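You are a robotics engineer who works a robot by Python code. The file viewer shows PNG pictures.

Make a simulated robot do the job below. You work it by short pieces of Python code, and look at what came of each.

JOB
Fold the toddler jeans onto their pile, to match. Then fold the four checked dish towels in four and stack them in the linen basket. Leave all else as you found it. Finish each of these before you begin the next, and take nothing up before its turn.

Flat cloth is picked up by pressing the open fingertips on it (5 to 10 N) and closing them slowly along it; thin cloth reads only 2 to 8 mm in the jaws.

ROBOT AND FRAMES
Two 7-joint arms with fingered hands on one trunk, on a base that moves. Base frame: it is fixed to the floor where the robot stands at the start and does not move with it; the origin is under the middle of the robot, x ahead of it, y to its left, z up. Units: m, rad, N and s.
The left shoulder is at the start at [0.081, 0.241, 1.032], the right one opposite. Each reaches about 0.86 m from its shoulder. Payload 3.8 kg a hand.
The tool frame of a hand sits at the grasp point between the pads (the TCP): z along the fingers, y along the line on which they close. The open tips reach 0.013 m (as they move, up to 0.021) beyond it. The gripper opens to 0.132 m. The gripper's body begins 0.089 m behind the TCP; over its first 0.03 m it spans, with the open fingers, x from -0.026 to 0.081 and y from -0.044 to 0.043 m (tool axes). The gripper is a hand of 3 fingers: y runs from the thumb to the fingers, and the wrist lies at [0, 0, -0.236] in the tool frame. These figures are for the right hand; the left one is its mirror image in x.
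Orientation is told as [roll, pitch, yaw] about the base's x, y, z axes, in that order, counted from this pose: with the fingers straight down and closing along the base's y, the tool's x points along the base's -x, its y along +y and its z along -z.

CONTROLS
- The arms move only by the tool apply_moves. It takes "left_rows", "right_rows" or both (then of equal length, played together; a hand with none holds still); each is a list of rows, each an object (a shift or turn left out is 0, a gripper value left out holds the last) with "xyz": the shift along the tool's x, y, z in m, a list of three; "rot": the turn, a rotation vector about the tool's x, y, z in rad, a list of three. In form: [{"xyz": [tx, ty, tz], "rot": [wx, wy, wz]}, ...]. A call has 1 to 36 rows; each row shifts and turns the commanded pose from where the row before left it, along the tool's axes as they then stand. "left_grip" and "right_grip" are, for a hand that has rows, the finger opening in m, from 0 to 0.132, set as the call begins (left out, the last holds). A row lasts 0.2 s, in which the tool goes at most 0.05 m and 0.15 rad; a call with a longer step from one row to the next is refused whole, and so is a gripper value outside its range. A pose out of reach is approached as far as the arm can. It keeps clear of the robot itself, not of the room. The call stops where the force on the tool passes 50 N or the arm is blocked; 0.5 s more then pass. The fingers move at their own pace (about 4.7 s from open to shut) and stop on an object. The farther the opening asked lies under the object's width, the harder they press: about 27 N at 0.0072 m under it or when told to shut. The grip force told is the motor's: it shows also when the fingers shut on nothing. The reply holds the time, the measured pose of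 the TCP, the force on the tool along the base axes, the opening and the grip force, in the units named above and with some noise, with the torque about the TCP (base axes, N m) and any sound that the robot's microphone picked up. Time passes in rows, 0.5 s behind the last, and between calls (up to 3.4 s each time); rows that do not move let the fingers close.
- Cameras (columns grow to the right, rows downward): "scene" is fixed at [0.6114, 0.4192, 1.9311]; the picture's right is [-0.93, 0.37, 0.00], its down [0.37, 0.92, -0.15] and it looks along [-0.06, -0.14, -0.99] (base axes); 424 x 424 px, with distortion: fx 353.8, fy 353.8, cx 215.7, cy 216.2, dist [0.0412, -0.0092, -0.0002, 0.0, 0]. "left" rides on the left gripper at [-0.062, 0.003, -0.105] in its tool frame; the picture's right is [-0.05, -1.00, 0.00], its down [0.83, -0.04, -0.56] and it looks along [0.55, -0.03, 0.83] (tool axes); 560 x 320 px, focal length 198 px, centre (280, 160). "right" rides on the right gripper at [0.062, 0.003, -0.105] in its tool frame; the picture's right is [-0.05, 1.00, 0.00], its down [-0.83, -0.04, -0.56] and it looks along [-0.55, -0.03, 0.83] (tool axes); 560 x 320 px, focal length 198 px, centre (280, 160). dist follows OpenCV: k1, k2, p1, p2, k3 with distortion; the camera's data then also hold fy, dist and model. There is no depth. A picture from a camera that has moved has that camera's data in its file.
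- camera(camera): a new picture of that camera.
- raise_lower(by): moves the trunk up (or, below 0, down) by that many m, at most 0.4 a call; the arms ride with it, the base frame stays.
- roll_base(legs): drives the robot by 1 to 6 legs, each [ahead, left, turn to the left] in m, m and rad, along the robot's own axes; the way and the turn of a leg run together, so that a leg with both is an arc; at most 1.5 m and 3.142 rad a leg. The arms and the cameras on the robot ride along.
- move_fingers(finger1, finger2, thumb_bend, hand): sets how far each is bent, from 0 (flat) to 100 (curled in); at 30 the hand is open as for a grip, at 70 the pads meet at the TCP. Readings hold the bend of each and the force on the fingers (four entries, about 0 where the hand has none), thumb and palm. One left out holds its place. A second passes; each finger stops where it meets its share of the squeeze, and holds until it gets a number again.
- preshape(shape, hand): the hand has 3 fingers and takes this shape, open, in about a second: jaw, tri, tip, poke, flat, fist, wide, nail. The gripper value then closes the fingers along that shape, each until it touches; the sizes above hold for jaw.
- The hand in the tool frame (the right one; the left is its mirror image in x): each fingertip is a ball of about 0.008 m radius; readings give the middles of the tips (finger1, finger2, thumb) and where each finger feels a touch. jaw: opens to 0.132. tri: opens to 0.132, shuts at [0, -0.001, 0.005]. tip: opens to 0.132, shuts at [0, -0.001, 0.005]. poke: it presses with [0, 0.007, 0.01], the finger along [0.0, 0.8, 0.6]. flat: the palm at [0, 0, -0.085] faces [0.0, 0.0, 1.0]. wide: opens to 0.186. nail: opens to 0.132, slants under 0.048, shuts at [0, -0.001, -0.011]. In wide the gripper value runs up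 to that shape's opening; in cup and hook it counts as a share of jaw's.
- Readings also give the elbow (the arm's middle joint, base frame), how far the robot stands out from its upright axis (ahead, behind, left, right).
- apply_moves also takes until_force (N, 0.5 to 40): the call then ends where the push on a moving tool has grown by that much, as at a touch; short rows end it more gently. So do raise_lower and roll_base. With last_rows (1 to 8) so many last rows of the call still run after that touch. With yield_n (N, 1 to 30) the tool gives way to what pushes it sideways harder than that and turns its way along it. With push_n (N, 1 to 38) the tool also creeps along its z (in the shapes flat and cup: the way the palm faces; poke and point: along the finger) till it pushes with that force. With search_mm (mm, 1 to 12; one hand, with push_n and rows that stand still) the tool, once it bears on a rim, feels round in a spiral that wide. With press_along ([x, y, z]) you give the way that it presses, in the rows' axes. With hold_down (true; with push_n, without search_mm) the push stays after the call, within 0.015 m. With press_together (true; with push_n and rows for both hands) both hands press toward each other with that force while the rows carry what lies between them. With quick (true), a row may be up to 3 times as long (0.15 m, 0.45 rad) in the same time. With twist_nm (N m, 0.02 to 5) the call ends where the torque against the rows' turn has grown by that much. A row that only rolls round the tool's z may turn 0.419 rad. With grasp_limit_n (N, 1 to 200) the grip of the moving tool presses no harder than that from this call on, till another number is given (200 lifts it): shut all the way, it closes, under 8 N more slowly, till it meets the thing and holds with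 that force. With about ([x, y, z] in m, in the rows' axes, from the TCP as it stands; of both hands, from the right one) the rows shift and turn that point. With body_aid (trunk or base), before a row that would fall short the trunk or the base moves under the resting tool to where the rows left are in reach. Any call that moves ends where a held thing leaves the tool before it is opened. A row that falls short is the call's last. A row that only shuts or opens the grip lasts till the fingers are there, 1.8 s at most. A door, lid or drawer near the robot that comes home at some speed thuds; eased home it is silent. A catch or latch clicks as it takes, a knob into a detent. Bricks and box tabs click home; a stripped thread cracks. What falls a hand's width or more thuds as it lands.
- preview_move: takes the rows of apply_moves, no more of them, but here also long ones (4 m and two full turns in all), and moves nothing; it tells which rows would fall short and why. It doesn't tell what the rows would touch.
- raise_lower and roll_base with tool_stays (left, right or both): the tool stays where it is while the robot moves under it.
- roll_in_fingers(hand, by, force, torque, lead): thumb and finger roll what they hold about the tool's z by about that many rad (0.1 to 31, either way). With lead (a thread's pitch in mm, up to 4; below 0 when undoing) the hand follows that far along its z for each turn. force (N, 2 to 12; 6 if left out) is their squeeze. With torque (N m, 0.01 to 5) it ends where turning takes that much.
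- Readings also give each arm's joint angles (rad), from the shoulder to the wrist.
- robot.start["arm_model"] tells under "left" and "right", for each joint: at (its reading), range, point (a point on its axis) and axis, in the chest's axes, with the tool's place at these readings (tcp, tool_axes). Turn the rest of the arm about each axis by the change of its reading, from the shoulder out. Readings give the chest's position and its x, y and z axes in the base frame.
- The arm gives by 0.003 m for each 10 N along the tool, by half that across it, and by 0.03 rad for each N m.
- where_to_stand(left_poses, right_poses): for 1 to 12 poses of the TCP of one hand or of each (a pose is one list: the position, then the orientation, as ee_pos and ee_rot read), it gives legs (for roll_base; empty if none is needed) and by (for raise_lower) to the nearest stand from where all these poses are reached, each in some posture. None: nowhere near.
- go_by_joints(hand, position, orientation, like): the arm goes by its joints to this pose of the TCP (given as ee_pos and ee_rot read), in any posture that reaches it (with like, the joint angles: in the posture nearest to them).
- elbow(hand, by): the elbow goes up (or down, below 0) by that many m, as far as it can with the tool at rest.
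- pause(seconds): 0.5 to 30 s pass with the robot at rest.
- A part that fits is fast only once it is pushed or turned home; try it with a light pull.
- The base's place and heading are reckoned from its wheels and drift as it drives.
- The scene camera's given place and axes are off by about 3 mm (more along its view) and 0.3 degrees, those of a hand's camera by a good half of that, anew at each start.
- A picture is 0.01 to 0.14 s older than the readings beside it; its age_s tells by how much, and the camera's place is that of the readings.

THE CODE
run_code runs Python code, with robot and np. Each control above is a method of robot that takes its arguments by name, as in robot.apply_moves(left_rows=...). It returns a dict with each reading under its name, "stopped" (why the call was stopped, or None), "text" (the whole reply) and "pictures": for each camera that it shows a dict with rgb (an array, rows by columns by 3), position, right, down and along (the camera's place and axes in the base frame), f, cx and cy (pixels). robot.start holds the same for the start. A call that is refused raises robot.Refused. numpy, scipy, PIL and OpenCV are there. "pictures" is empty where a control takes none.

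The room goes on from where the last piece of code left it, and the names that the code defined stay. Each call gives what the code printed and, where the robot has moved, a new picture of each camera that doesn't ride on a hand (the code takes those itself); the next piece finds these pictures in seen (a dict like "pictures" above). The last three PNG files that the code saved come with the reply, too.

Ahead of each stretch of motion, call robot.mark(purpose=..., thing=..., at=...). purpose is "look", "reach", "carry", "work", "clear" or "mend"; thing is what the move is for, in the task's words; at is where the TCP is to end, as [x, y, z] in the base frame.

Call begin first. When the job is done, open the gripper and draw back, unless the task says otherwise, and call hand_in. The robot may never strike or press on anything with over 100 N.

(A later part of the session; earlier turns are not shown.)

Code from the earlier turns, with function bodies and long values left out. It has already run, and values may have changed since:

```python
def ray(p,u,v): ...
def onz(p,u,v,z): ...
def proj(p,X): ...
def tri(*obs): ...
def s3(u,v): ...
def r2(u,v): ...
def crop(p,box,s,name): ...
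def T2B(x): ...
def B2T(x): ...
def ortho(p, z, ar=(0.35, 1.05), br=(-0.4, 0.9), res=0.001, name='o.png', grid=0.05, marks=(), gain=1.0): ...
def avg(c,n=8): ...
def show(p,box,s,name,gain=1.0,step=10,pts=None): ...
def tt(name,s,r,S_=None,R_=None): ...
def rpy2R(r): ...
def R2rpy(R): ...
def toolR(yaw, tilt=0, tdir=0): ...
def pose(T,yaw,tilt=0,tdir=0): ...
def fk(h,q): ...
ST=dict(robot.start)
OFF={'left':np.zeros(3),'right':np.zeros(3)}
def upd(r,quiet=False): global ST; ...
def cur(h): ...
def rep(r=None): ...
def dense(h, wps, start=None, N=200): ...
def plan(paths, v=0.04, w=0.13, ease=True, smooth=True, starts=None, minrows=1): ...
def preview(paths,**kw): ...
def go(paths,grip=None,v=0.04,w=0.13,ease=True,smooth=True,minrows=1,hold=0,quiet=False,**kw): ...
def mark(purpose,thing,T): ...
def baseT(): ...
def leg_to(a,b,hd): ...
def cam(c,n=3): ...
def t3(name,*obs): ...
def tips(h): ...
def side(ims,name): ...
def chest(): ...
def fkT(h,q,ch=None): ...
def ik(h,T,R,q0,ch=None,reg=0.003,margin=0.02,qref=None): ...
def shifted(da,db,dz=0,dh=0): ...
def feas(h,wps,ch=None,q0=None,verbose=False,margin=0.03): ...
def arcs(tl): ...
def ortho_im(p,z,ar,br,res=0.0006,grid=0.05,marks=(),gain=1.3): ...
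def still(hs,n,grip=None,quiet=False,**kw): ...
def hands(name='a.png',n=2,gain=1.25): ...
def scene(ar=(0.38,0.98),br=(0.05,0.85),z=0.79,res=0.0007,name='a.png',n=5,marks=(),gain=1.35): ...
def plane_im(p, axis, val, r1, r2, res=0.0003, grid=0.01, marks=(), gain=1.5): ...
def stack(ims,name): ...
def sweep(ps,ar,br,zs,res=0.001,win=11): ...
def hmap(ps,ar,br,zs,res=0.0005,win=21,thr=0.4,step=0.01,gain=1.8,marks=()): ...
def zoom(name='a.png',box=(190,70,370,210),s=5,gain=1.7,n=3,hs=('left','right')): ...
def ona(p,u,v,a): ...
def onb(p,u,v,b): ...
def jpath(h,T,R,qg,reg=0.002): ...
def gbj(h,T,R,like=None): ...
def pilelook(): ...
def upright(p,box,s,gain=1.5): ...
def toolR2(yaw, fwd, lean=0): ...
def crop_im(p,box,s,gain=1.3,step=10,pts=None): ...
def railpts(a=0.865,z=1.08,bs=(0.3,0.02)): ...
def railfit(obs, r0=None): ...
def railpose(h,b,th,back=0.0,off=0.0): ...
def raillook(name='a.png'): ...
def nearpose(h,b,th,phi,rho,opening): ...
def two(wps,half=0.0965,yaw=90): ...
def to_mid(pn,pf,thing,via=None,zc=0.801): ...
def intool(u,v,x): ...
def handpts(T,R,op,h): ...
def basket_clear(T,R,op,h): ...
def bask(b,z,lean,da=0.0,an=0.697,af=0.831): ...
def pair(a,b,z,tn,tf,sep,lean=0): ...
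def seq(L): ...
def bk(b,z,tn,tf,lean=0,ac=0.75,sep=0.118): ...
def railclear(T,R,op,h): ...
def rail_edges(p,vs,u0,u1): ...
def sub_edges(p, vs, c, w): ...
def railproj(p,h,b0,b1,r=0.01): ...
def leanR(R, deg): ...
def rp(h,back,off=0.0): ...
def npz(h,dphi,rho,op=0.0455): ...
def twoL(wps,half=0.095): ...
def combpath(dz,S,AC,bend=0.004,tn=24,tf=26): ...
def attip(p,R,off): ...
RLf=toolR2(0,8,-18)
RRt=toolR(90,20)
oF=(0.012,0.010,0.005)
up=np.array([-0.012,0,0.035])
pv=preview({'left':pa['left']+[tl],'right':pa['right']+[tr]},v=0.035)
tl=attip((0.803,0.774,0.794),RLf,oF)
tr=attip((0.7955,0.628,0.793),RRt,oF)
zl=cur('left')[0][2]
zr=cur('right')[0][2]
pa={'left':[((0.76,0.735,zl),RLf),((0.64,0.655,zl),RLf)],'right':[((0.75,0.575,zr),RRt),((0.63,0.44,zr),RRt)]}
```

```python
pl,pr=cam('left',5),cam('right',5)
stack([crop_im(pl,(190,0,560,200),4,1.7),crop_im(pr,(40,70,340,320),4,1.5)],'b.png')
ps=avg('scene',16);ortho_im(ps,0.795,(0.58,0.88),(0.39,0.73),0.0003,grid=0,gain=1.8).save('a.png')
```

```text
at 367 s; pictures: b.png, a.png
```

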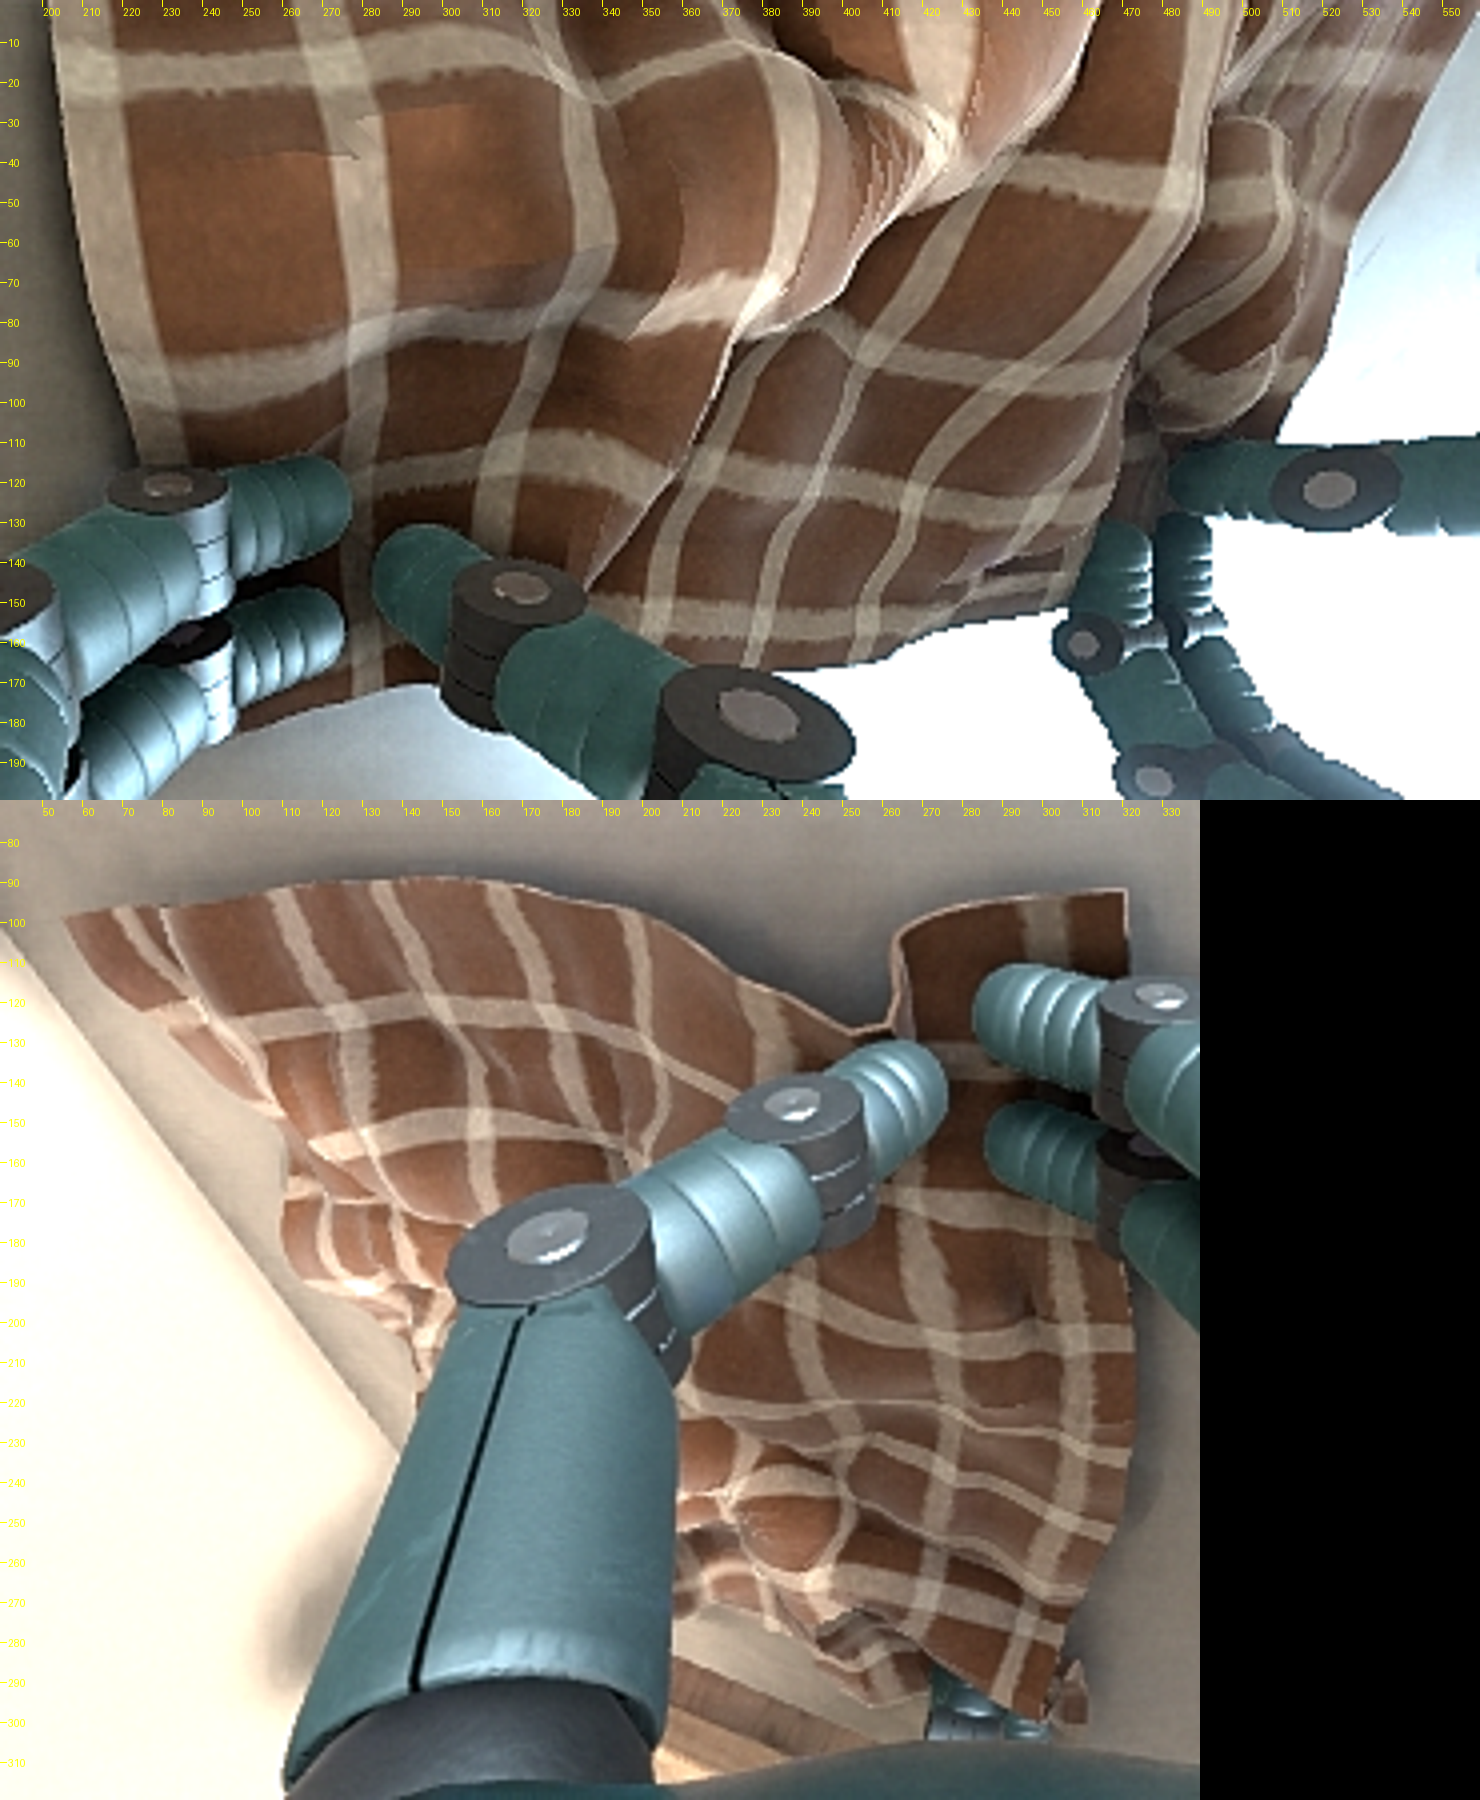

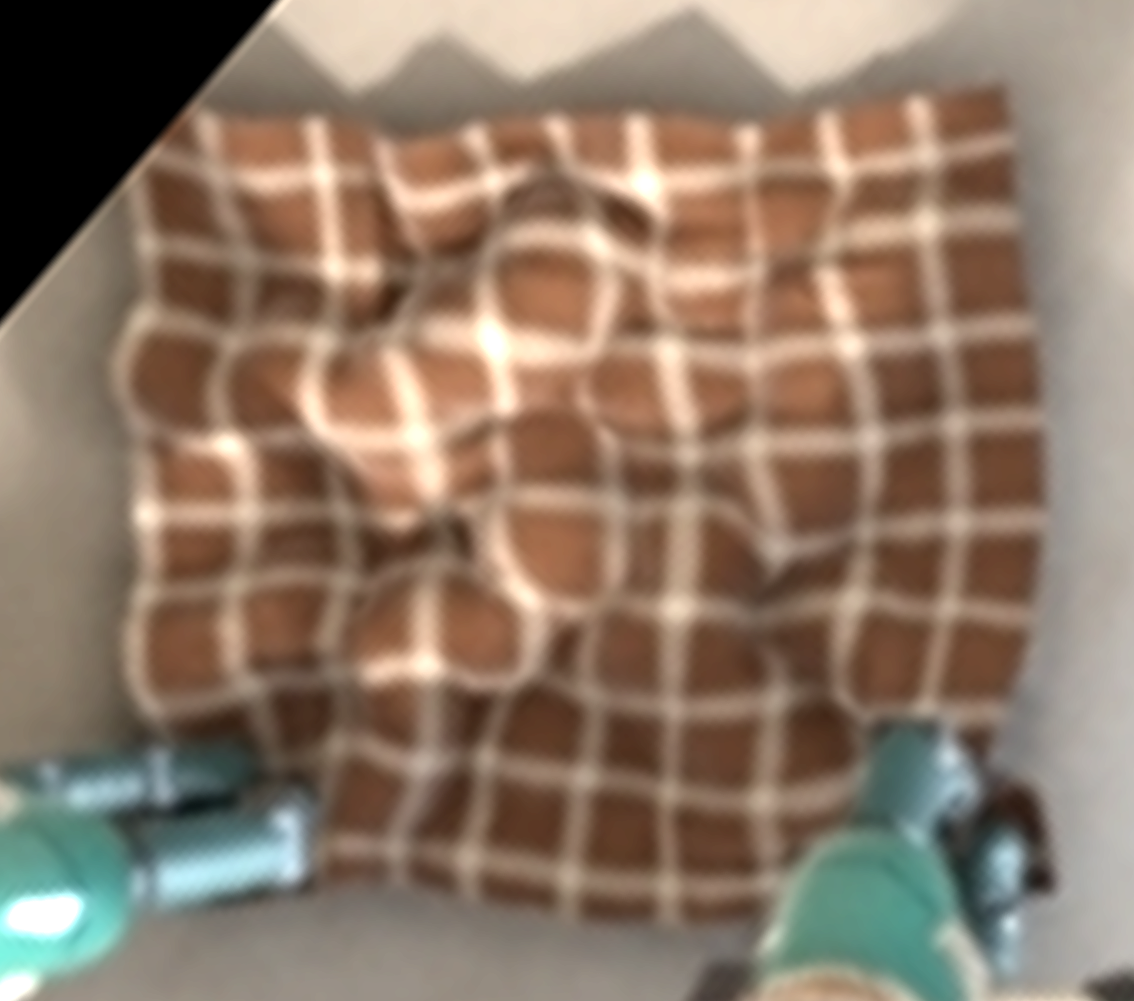

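```python
zl=cur('left')[0][2];zr=cur('right')[0][2]+0.001
pa={'left':[((0.575,0.635,zl),RLf)],'right':[((0.57,0.378,zr),RRt)]}
mark('work','brown checked dish towel',(0.57,0.378,zr))
go(pa,v=0.01,push_n=4)
pl,pr=hands('b.png',3,gain=1.4);ps=scene(ar=(0.48,0.9),br=(0.3,0.75),res=0.0004,name='a.png',gain=1.7,n=10)
```

```text
t 370.0 stopped: None base [0.0187, 0.5077, 0.33]
  left [0.5762 0.6333 0.7991] z [ 0.14 -0.31 -0.94] y [-0.    0.95 -0.31] F [ 1.  -1.3  5.3] gap 0.0039 gf 0.2 q [ 1.54  1.47 -1.05  2.43 -1.69  1.14 -0.18] elb [0.45 0.98 1.05]
  right [0.5702 0.3788 0.7963] z [ 0.33  0.   -0.94] y [-0.94 -0.   -0.33] F [ 1.1  4.8 11.1] gap 0.0042 gf 0.1 q [ 2.1   1.04 -1.59  2.49  1.18 -1.42 -1.18] elb [0.56 0.09 1.1 ]
at 370 s; pictures: scene, b.png, a.png
```

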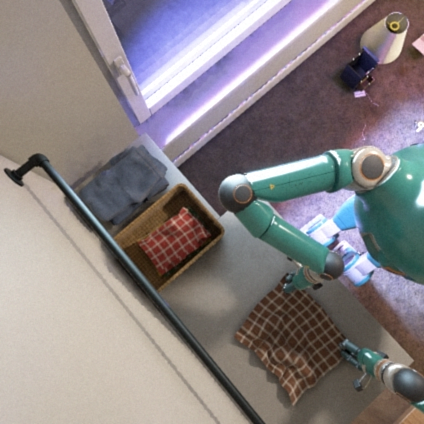

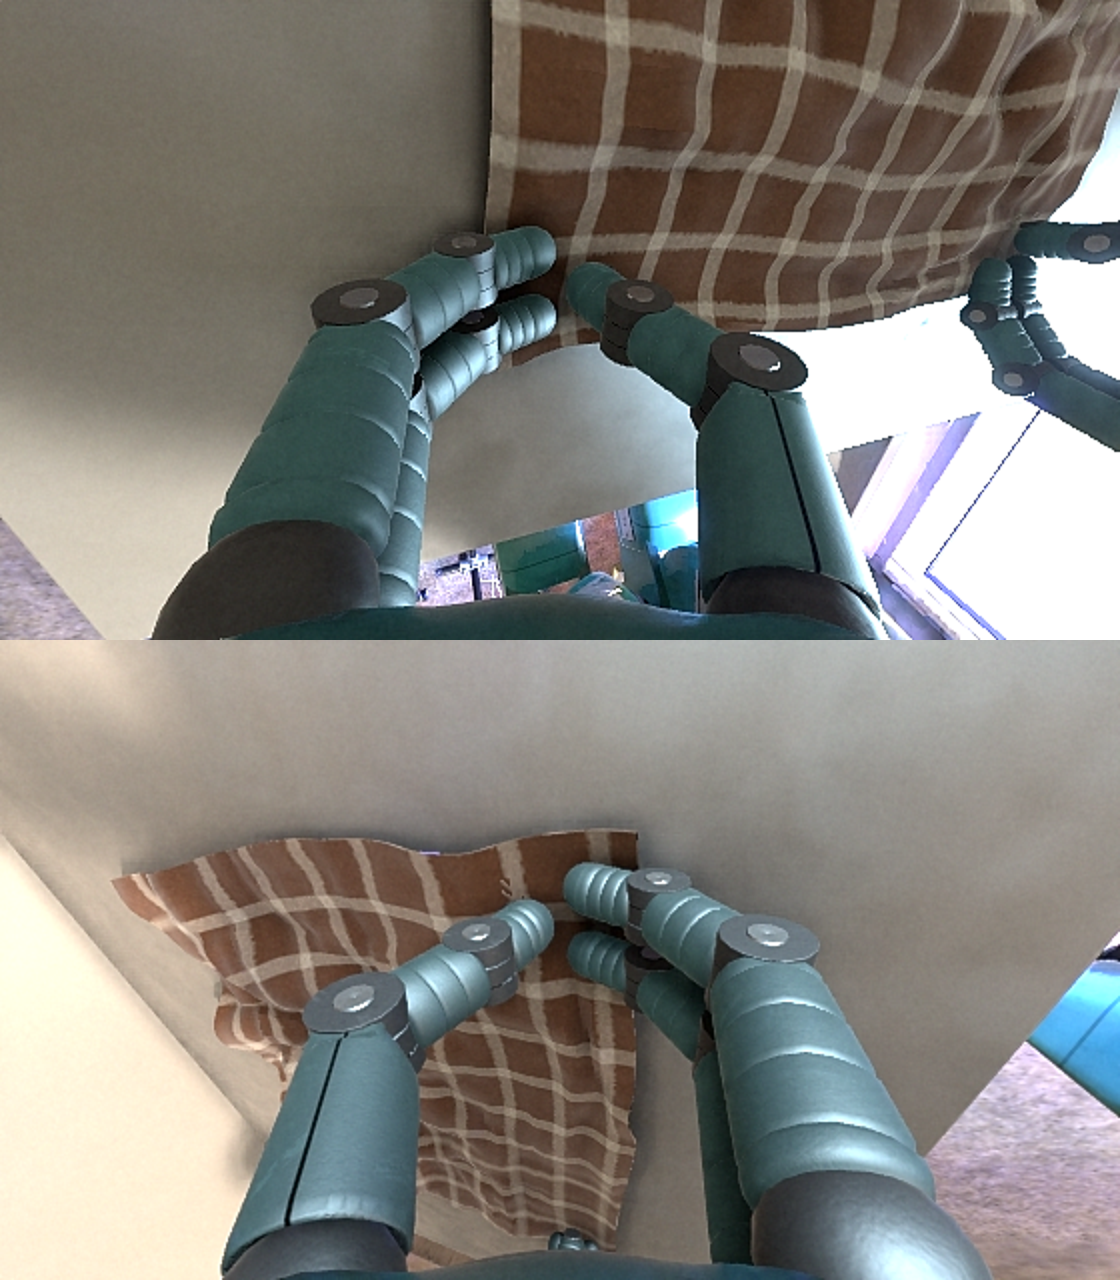

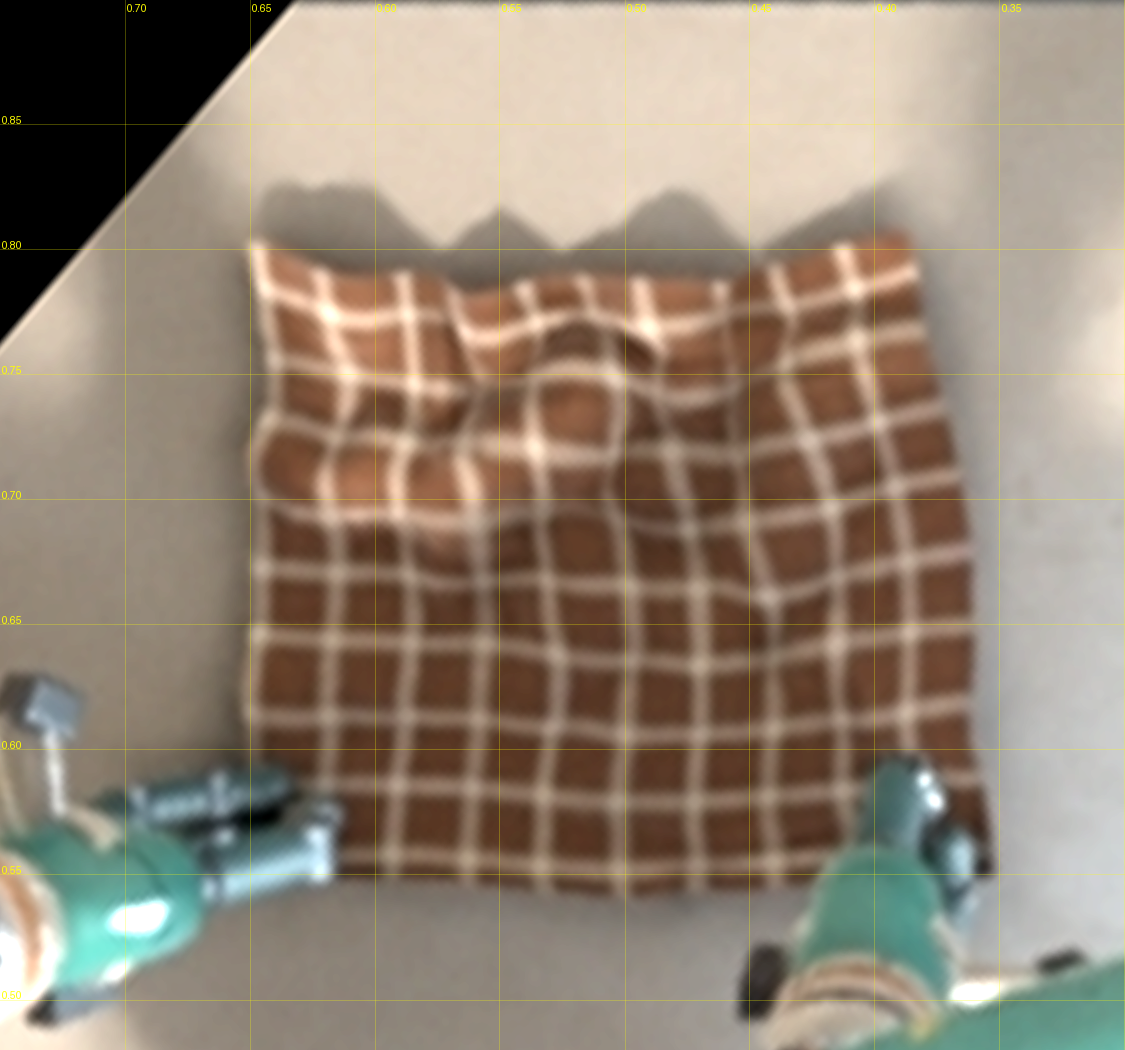

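```python
R15=toolR(90,15)
tl=attip((0.783,0.638,0.794),R15,(-0.012,0.010,0.005));tr=attip((0.787,0.398,0.793),R15,(0.012,0.010,0.005));print(tl[0],tr[0])
l=cur('left')[0];r_=cur('right')[0]
pa={'left':[(l+[0.003,0,0.03],toolR2(8,8,-15)),((0.69,0.63,0.855),toolR(55,12)),(tl[0]+[-0.002,0,0.035],R15),tl],'right':[(r_+[0.003,0,0.03],RRt),((0.69,0.395,0.855),toolR(90,17)),(tr[0]+[-0.002,0,0.035],R15),tr]}
pv=preview(pa,v=0.03)
if 'every row' in pv['text']:
    mark('reach','brown checked dish towel',tr[0])
    go(pa,v=0.03,quiet=True)
    still(['left','right'],4,push_n=4)
    pl,pr=hands('b.png',3,gain=1.4)
```

```text
[0.7914 0.626  0.8014] [0.7954 0.41   0.8004]
15 rows: every row is in reach
left fingertips at the last pose, as now bent (base frame): [[0.537, 0.857, 0.793], [0.546, 0.834, 0.794], [0.559, 0.852, 0.799]]
right fingertips at the last pose, as now bent (base frame): [[0.62, 0.625, 0.788], [0.612, 0.648, 0.788], [0.634, 0.643, 0.794]]
t 374.6 stopped: None base [0.0187, 0.5077, 0.33]
  left [0.7917 0.6261 0.7982] z [ 0.26 -0.   -0.97] y [-0.97  0.   -0.26] F [-1.1  0.3  3.8] gap 0.0044 gf 0.1 q [ 1.78  0.98 -1.13  1.64 -1.88  1.47  1.05] elb [0.56 0.87 1.02]
  right [0.7944 0.4063 0.796 ] z [ 0.26 -0.01 -0.97] y [-0.97  0.   -0.26] F [-0.5 -0.   3.6] gap 0.0042 gf 0.0 q [ 2.09  0.84 -1.55  1.53  1.45 -1.26 -1.94] elb [0.59 0.15 1.08]
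at 375 s; pictures: scene, b.png
```

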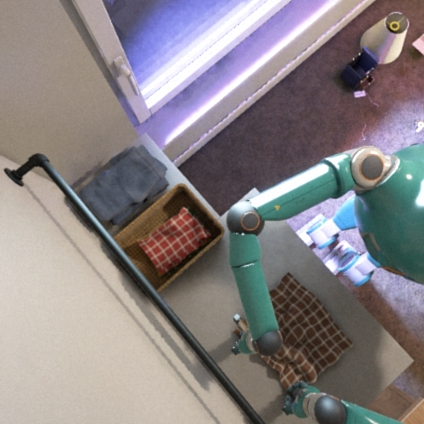

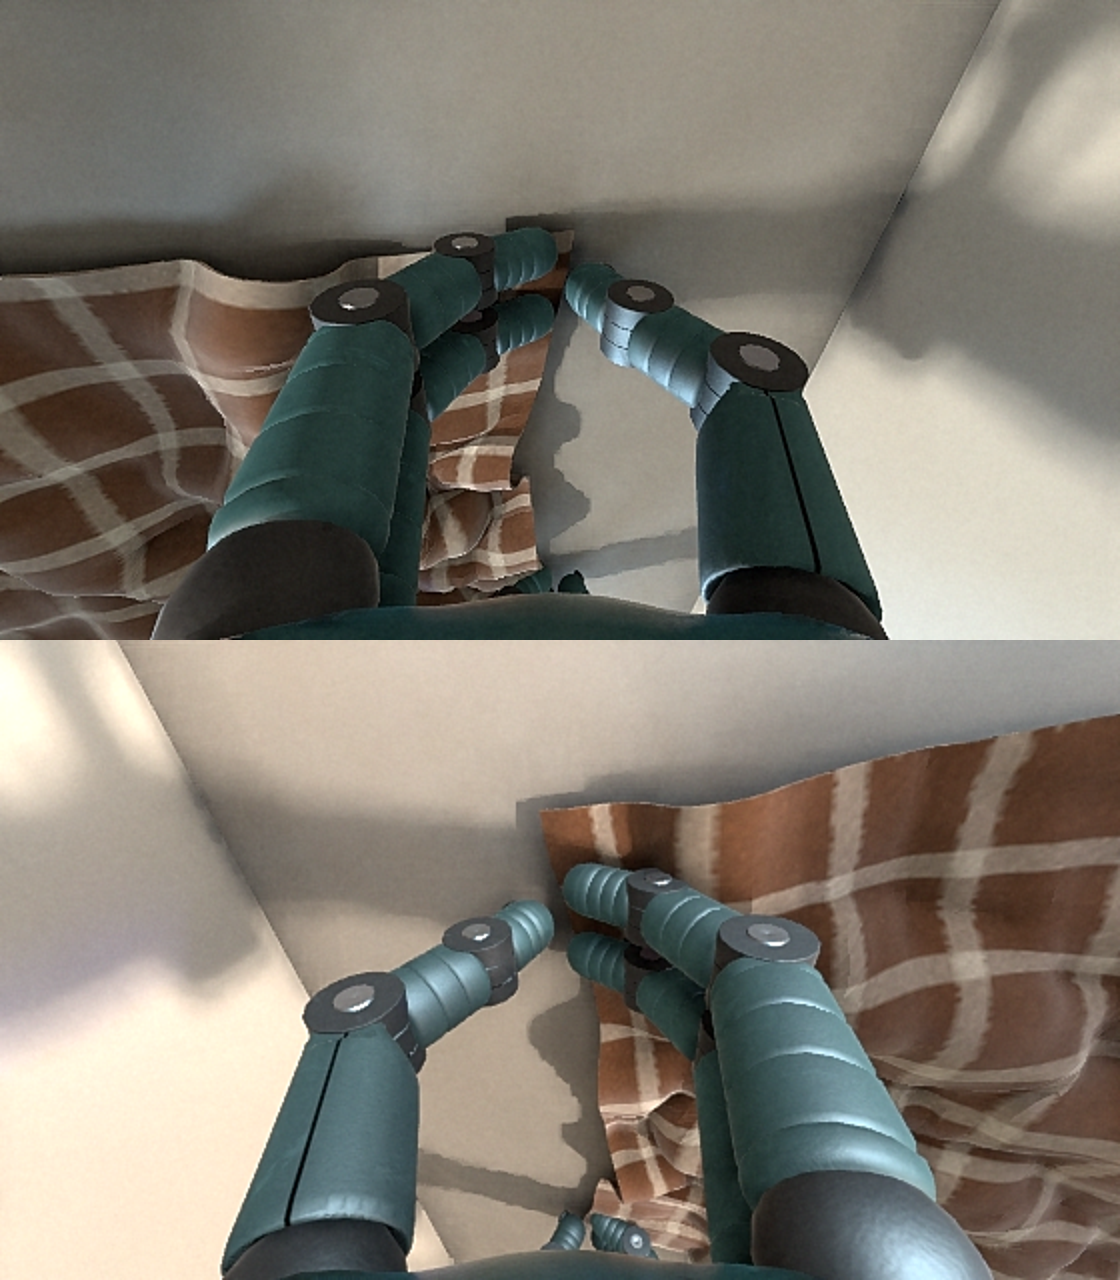

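```python
l=cur('left')[0];r_=cur('right')[0]
mark('work','brown checked dish towel',r_+[0.02,-0.019,0])
go({'left':[(l+[0.022,0.008,0],R15)],'right':[(r_+[0.02,-0.019,0],R15)]},v=0.005,push_n=4)
pl,pr=hands('b.png',3,gain=1.4);ps=scene(ar=(0.48,0.9),br=(0.3,0.75),res=0.0004,name='a.png',gain=1.7,n=10)
```

```text
t 376.6 stopped: None base [0.0187, 0.5077, 0.33]
  left [0.8127 0.6347 0.8001] z [ 0.26 -0.   -0.97] y [-0.97  0.   -0.26] F [-0.8 -0.2  1.6] gap 0.0036 gf 0.1 q [ 1.78  0.96 -1.13  1.54 -1.87  1.46  0.98] elb [0.56 0.86 1.02]
  right [0.8136 0.388  0.7972] z [ 0.26 -0.   -0.97] y [-0.97 -0.   -0.26] F [-0.8  0.5  2.8] gap 0.004 gf 0.2 q [ 2.07  0.86 -1.54  1.47  1.47 -1.25 -2.04] elb [0.58 0.14 1.08]
at 377 s; pictures: scene, b.png, a.png
```

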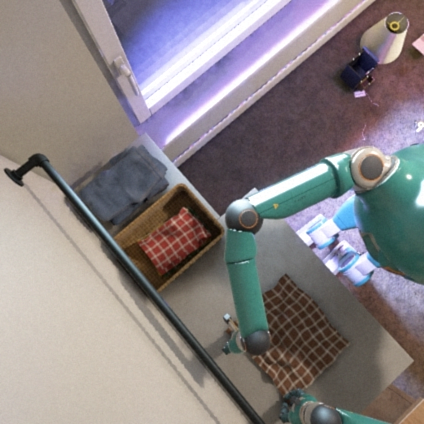

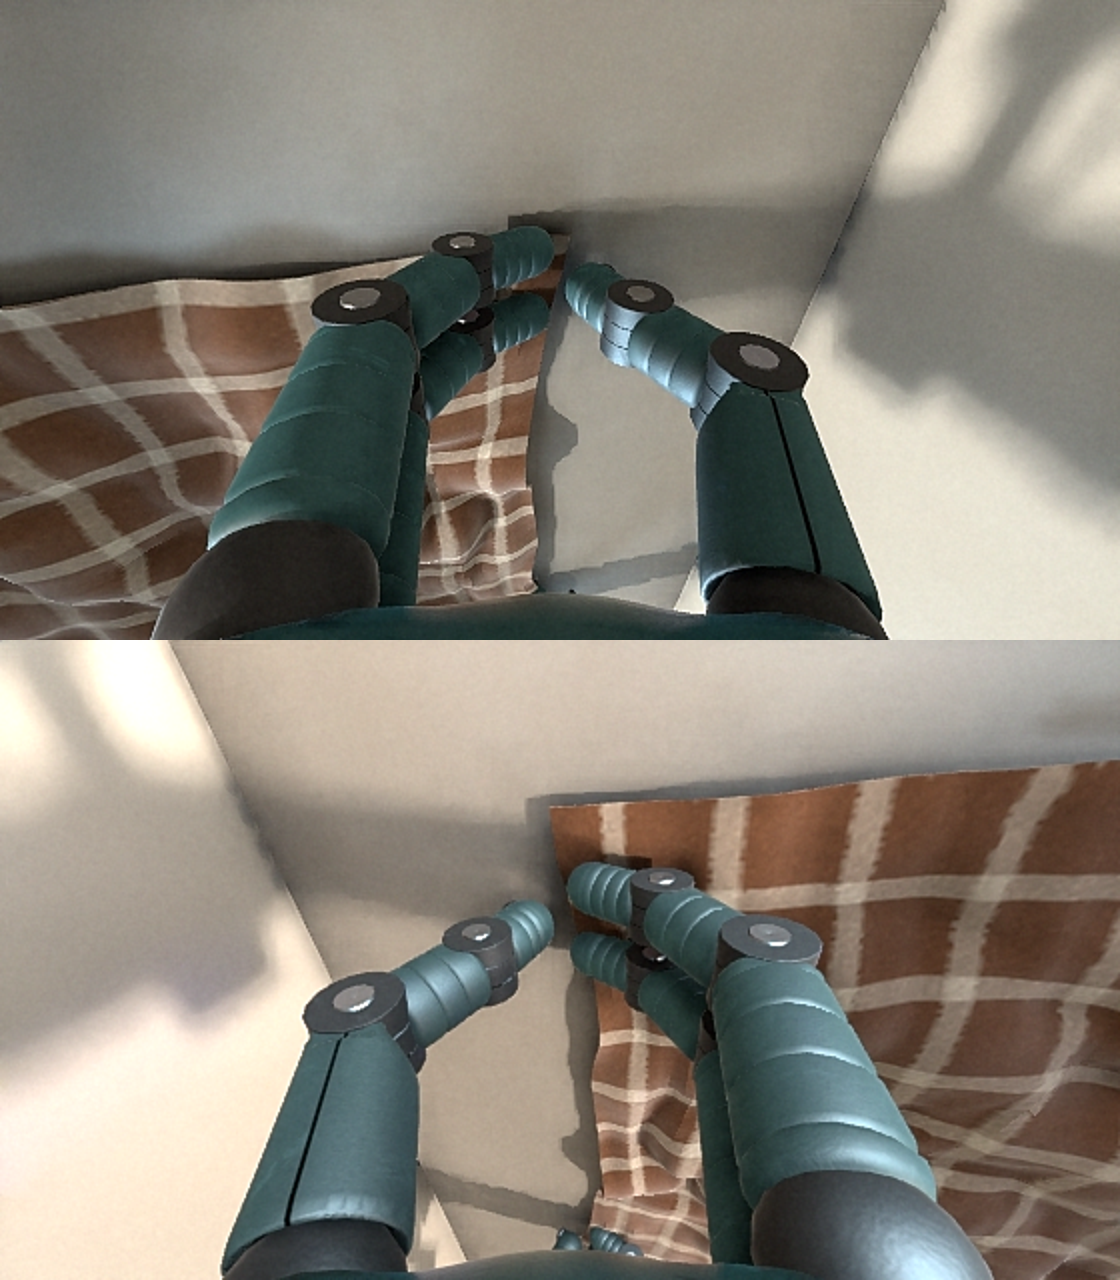

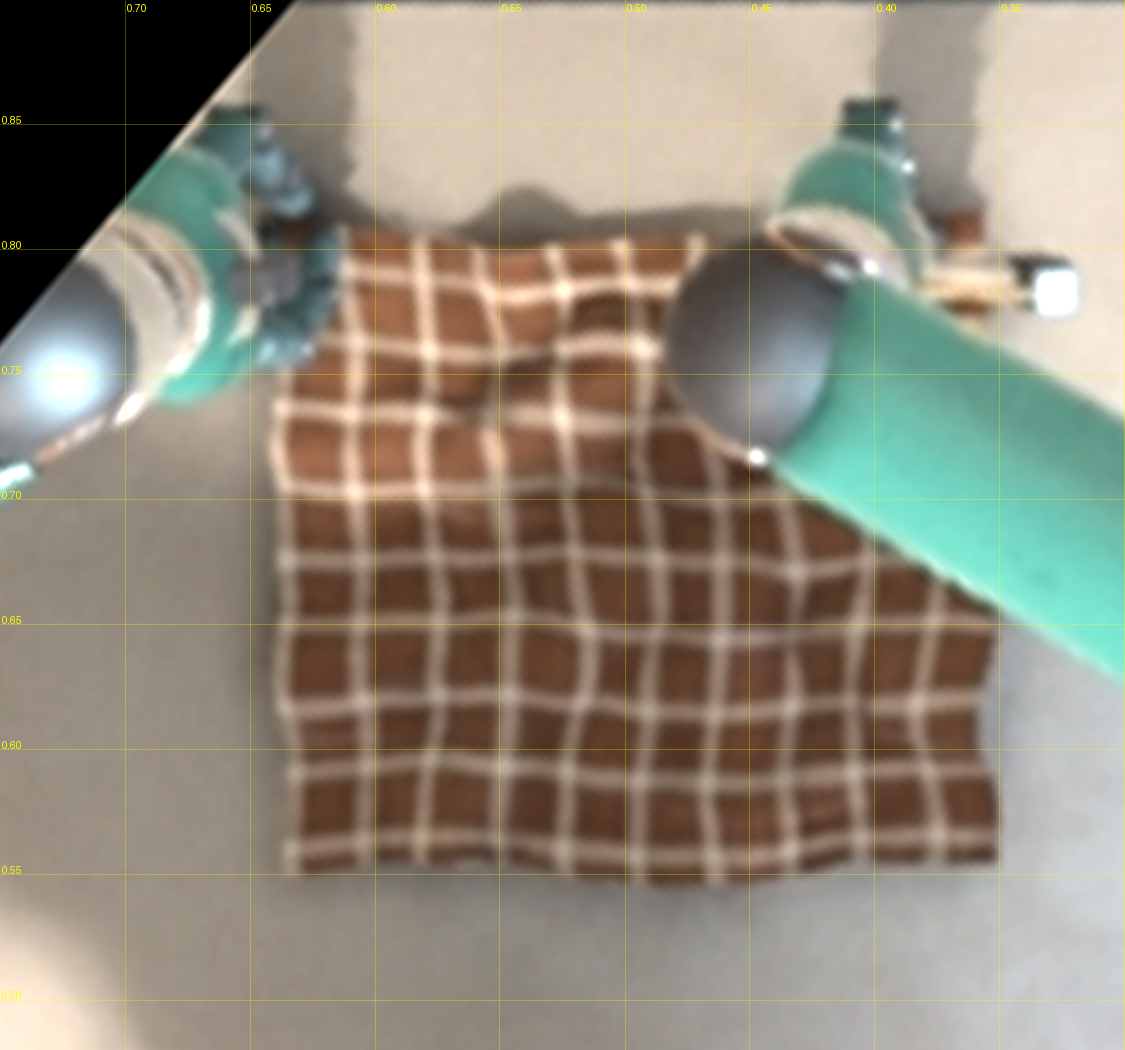

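```python
l=cur('left')[0];r_=cur('right')[0]
pa={'left':[(l+[-0.004,0,0.028],R15),((0.75,0.62,0.85),toolR(90,7)),((0.688,0.606,0.838),toolR(90))],'right':[(r_+[-0.004,0,0.028],R15),((0.75,0.386,0.85),toolR(90,7)),((0.688,0.384,0.838),toolR(90))]}
mark('reach','brown checked dish towel',(0.688,0.384,0.838))
go(pa,v=0.025,grip={'left':0.036,'right':0.036})
pl,pr=hands('b.png',3,gain=1.4)
side([ortho_im(pl,0.785,(0.52,0.84),(0.45,0.68),0.0004,grid=0.02,gain=1.6,marks=[(0.688,0.606)]),ortho_im(pr,0.785,(0.52,0.84),(0.32,0.55),0.0004,grid=0.02,gain=1.6,marks=[(0.688,0.384)])],'a.png')
```

```text
t 378.9 stopped: None base [0.0187, 0.5077, 0.33]
  left [0.6885 0.6056 0.837 ] z [-0.  0. -1.] y [-1. -0.  0.] F [ 0.   0.3 -0.3] gap 0.036 gf 0.0 q [ 1.82  1.   -1.06  1.81 -1.59  1.7   1.21] elb [0.56 0.87 1.03]
  right [0.6881 0.383  0.8365] z [ 0. -0. -1.] y [-1.  0. -0.] F [ 0.4 -0.4 -0.2] gap 0.0365 gf 0.1 q [ 2.13  1.   -1.48  1.78  1.72 -1.44 -1.9 ] elb [0.57 0.11 1.11]
at 379 s; pictures: scene, b.png, a.png
```

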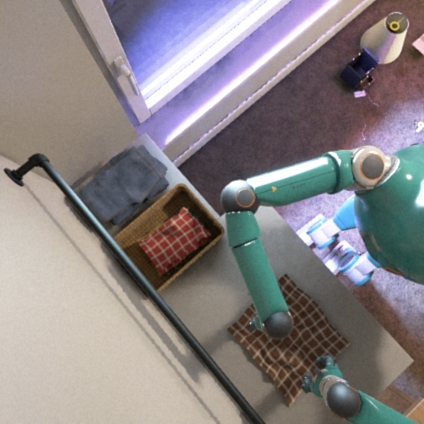

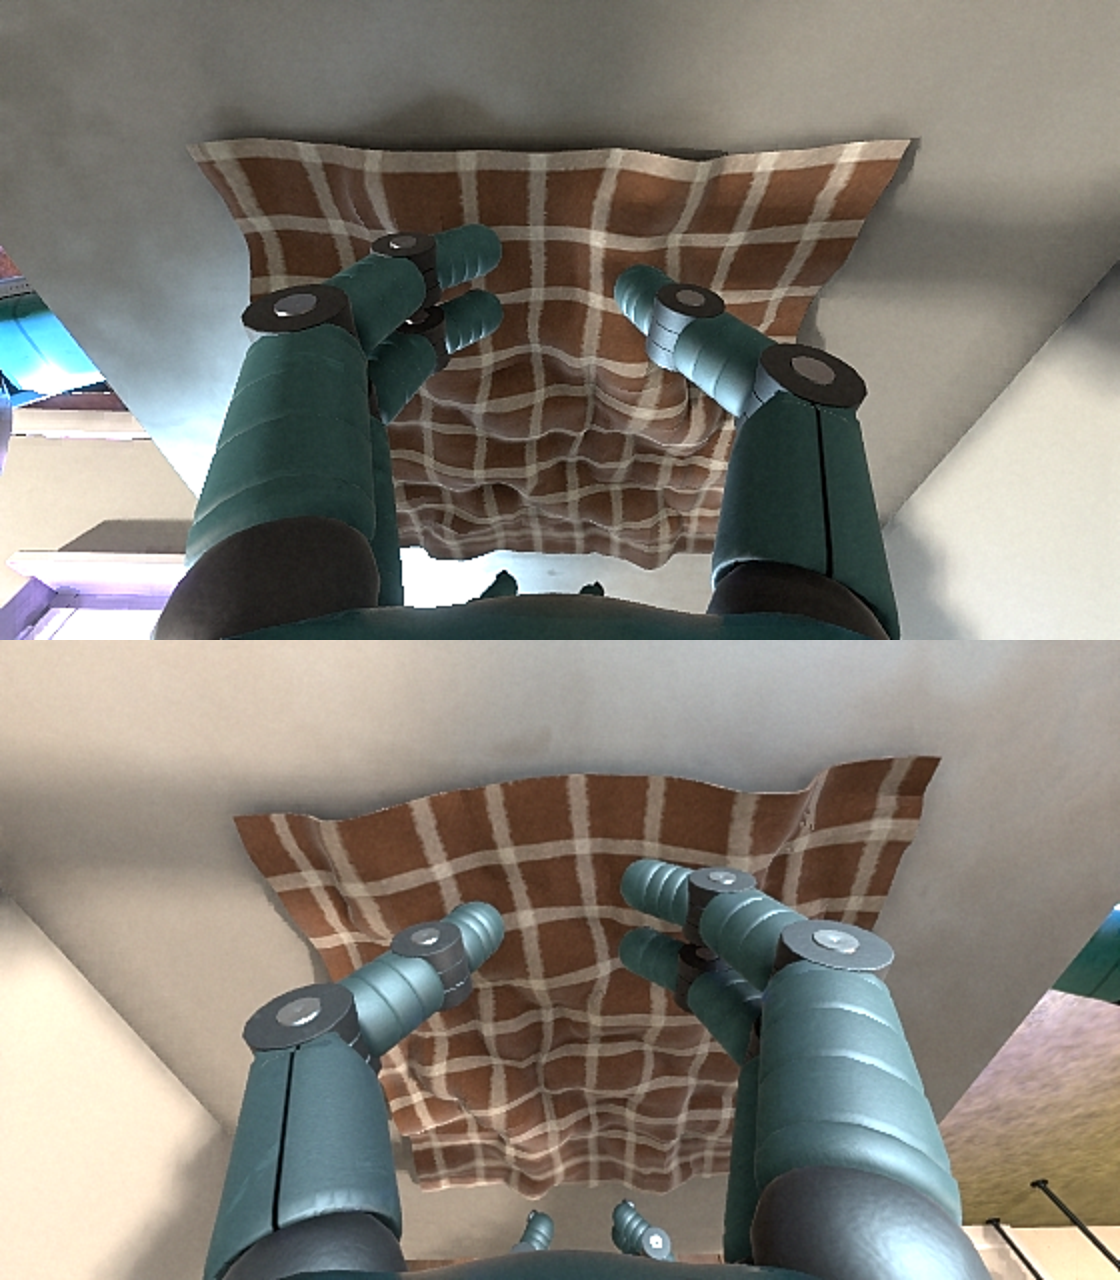

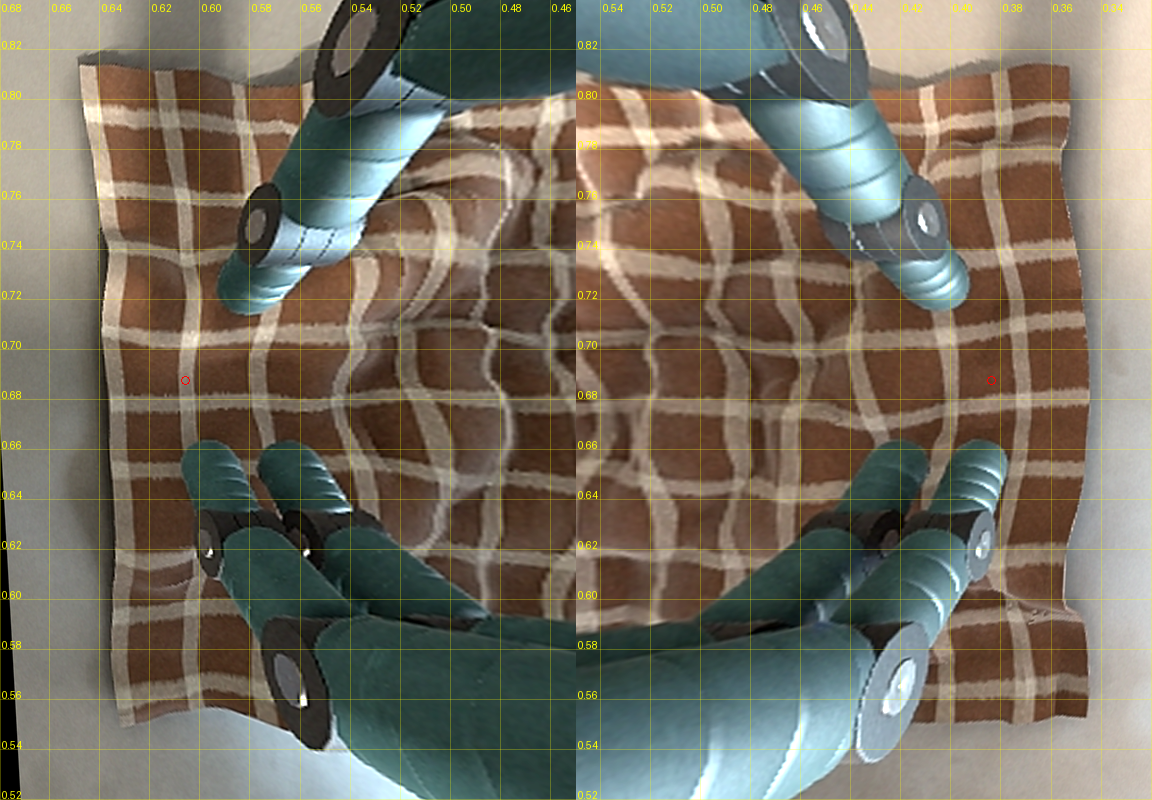

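```python
hb=0.1155;bc=0.4915
WL=[(0.70,bc,0.86,8),(0.77,bc,0.94,28),(0.795,bc,0.925,35),(0.785,bc,0.90,38),(0.735,bc,0.85,42),(0.685,bc,0.817,42),(0.655,bc,0.808,40)]
print(robot.preview_move(**plan(two([(0.688,bc,0.8,0)]+WL,hb),v=0.03))['text'])
mark('reach','brown checked dish towel',(0.688,0.376,0.795))
go({'left':[((0.687,0.607,0.80),toolR(90))],'right':[((0.688,0.376,0.799),toolR(90))]},v=0.02,quiet=True)
still(['left','right'],4,push_n=6,quiet=True)
mark('work','brown checked dish towel',(0.688,0.376,0.795))
still(['left','right'],9,grip={'left':0.0,'right':0.0},push_n=6,grasp_limit_n=15)
pl,pr=hands('a.png',gain=1.4)
```

```text
every row is in reach
left fingertips at the last pose, as now bent (base frame): [[0.406, 0.791, 0.788], [0.414, 0.768, 0.788], [0.448, 0.793, 0.823]]
right fingertips at the last pose, as now bent (base frame): [[0.489, 0.548, 0.788], [0.481, 0.571, 0.788], [0.523, 0.573, 0.822]]
t 385.5 stopped: None base [0.0187, 0.5077, 0.33]
  left [0.6873 0.6066 0.7969] z [ 0.  0. -1.] y [-1. -0. -0.] F [-0.1  0.8  5.3] gap 0.0 gf 14.6 q [ 1.75  0.99 -1.09  1.82 -1.66  1.64  1.21] elb [0.56 0.87 1.01]
  right [0.6878 0.3766 0.7944] z [-0.  0. -1.] y [-1.  0.  0.] F [-1.6 -0.5  5.9] gap 0.0 gf 14.6 q [ 2.05  0.99 -1.5   1.78  1.66 -1.38 -1.91] elb [0.57 0.1  1.08]
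at 386 s; pictures: scene, a.png
```

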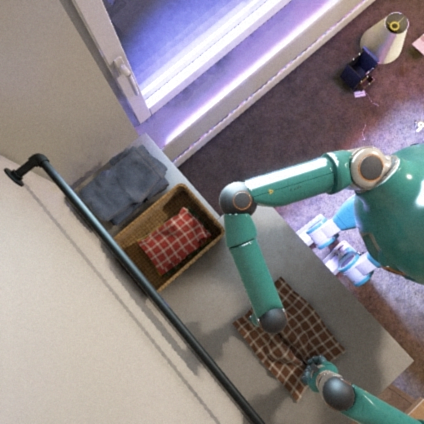

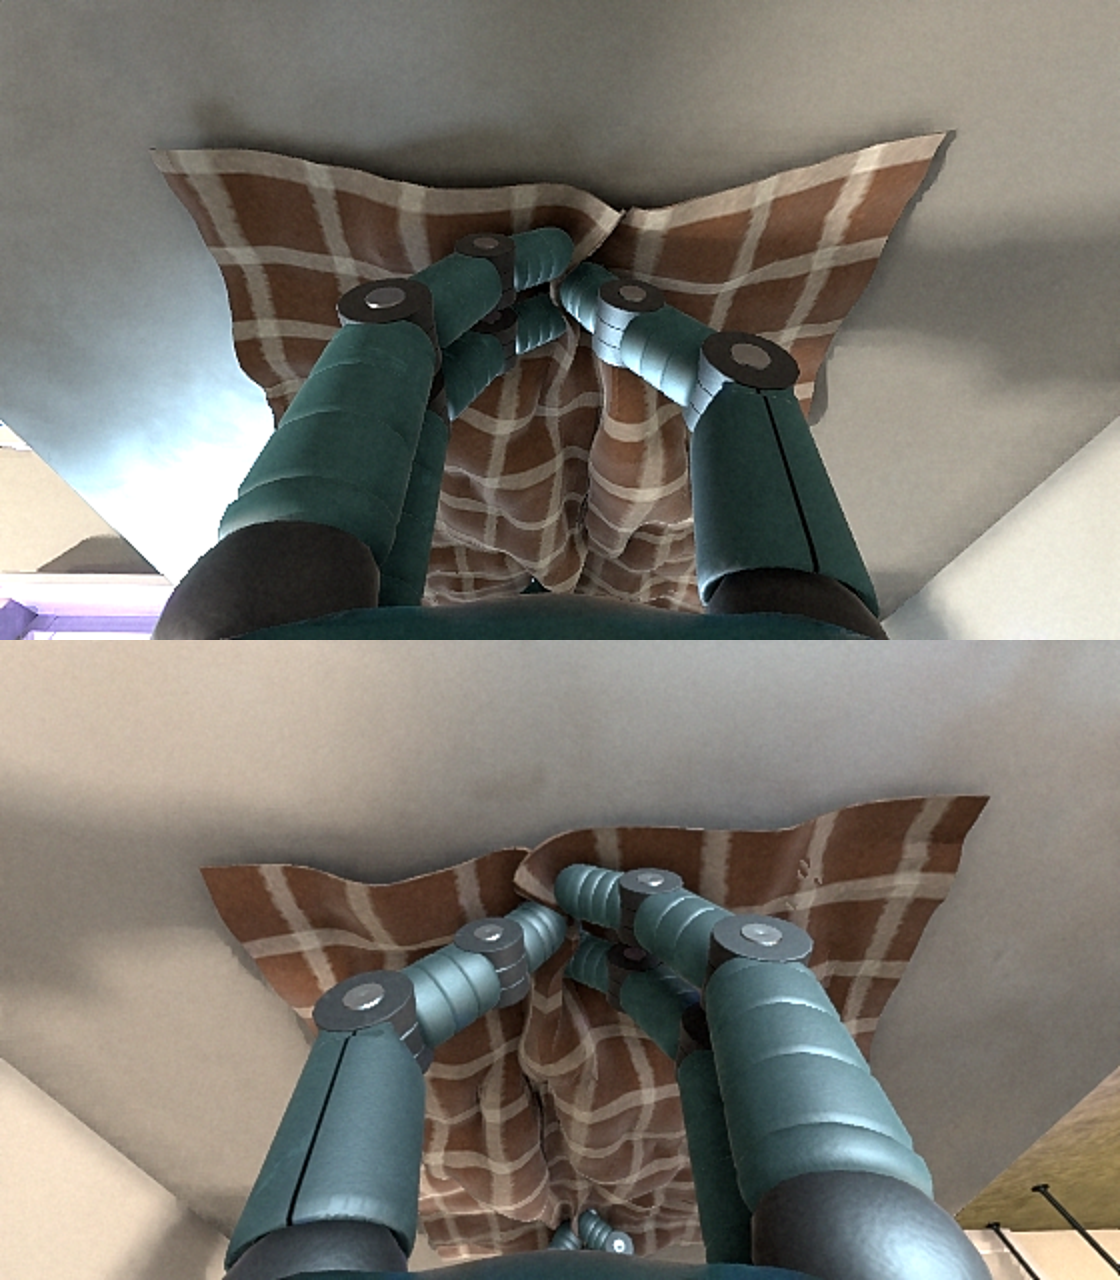

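```python
hb=0.1175
mark('work','brown checked dish towel',(0.77,bc-hb,0.945))
go(two([(0.70,bc,0.86,6),(0.765,bc,0.945,22)],hb),v=0.02)
pl,pr=hands('a.png',gain=1.4)
```

```text
t 388.2 stopped: None base [0.0187, 0.5077, 0.33]
  left [0.7664 0.6096 0.9411] z [ 0.37 -0.   -0.93] y [-0.93  0.01 -0.37] F [-0.   0.5 -0.2] gap 0.0 gf 14.6 q [ 1.96  1.04 -1.    1.79 -1.78  1.69  1.15] elb [0.56 0.87 1.08]
  right [0.7652 0.3736 0.9419] z [ 0.37 -0.   -0.93] y [-0.93 -0.   -0.37] F [ 0.  -0.2 -0.3] gap 0.0 gf 15.1 q [ 2.26  1.06 -1.4   1.78  1.51 -1.46 -1.91] elb [0.55 0.1  1.15]
at 389 s; pictures: scene, a.png
```

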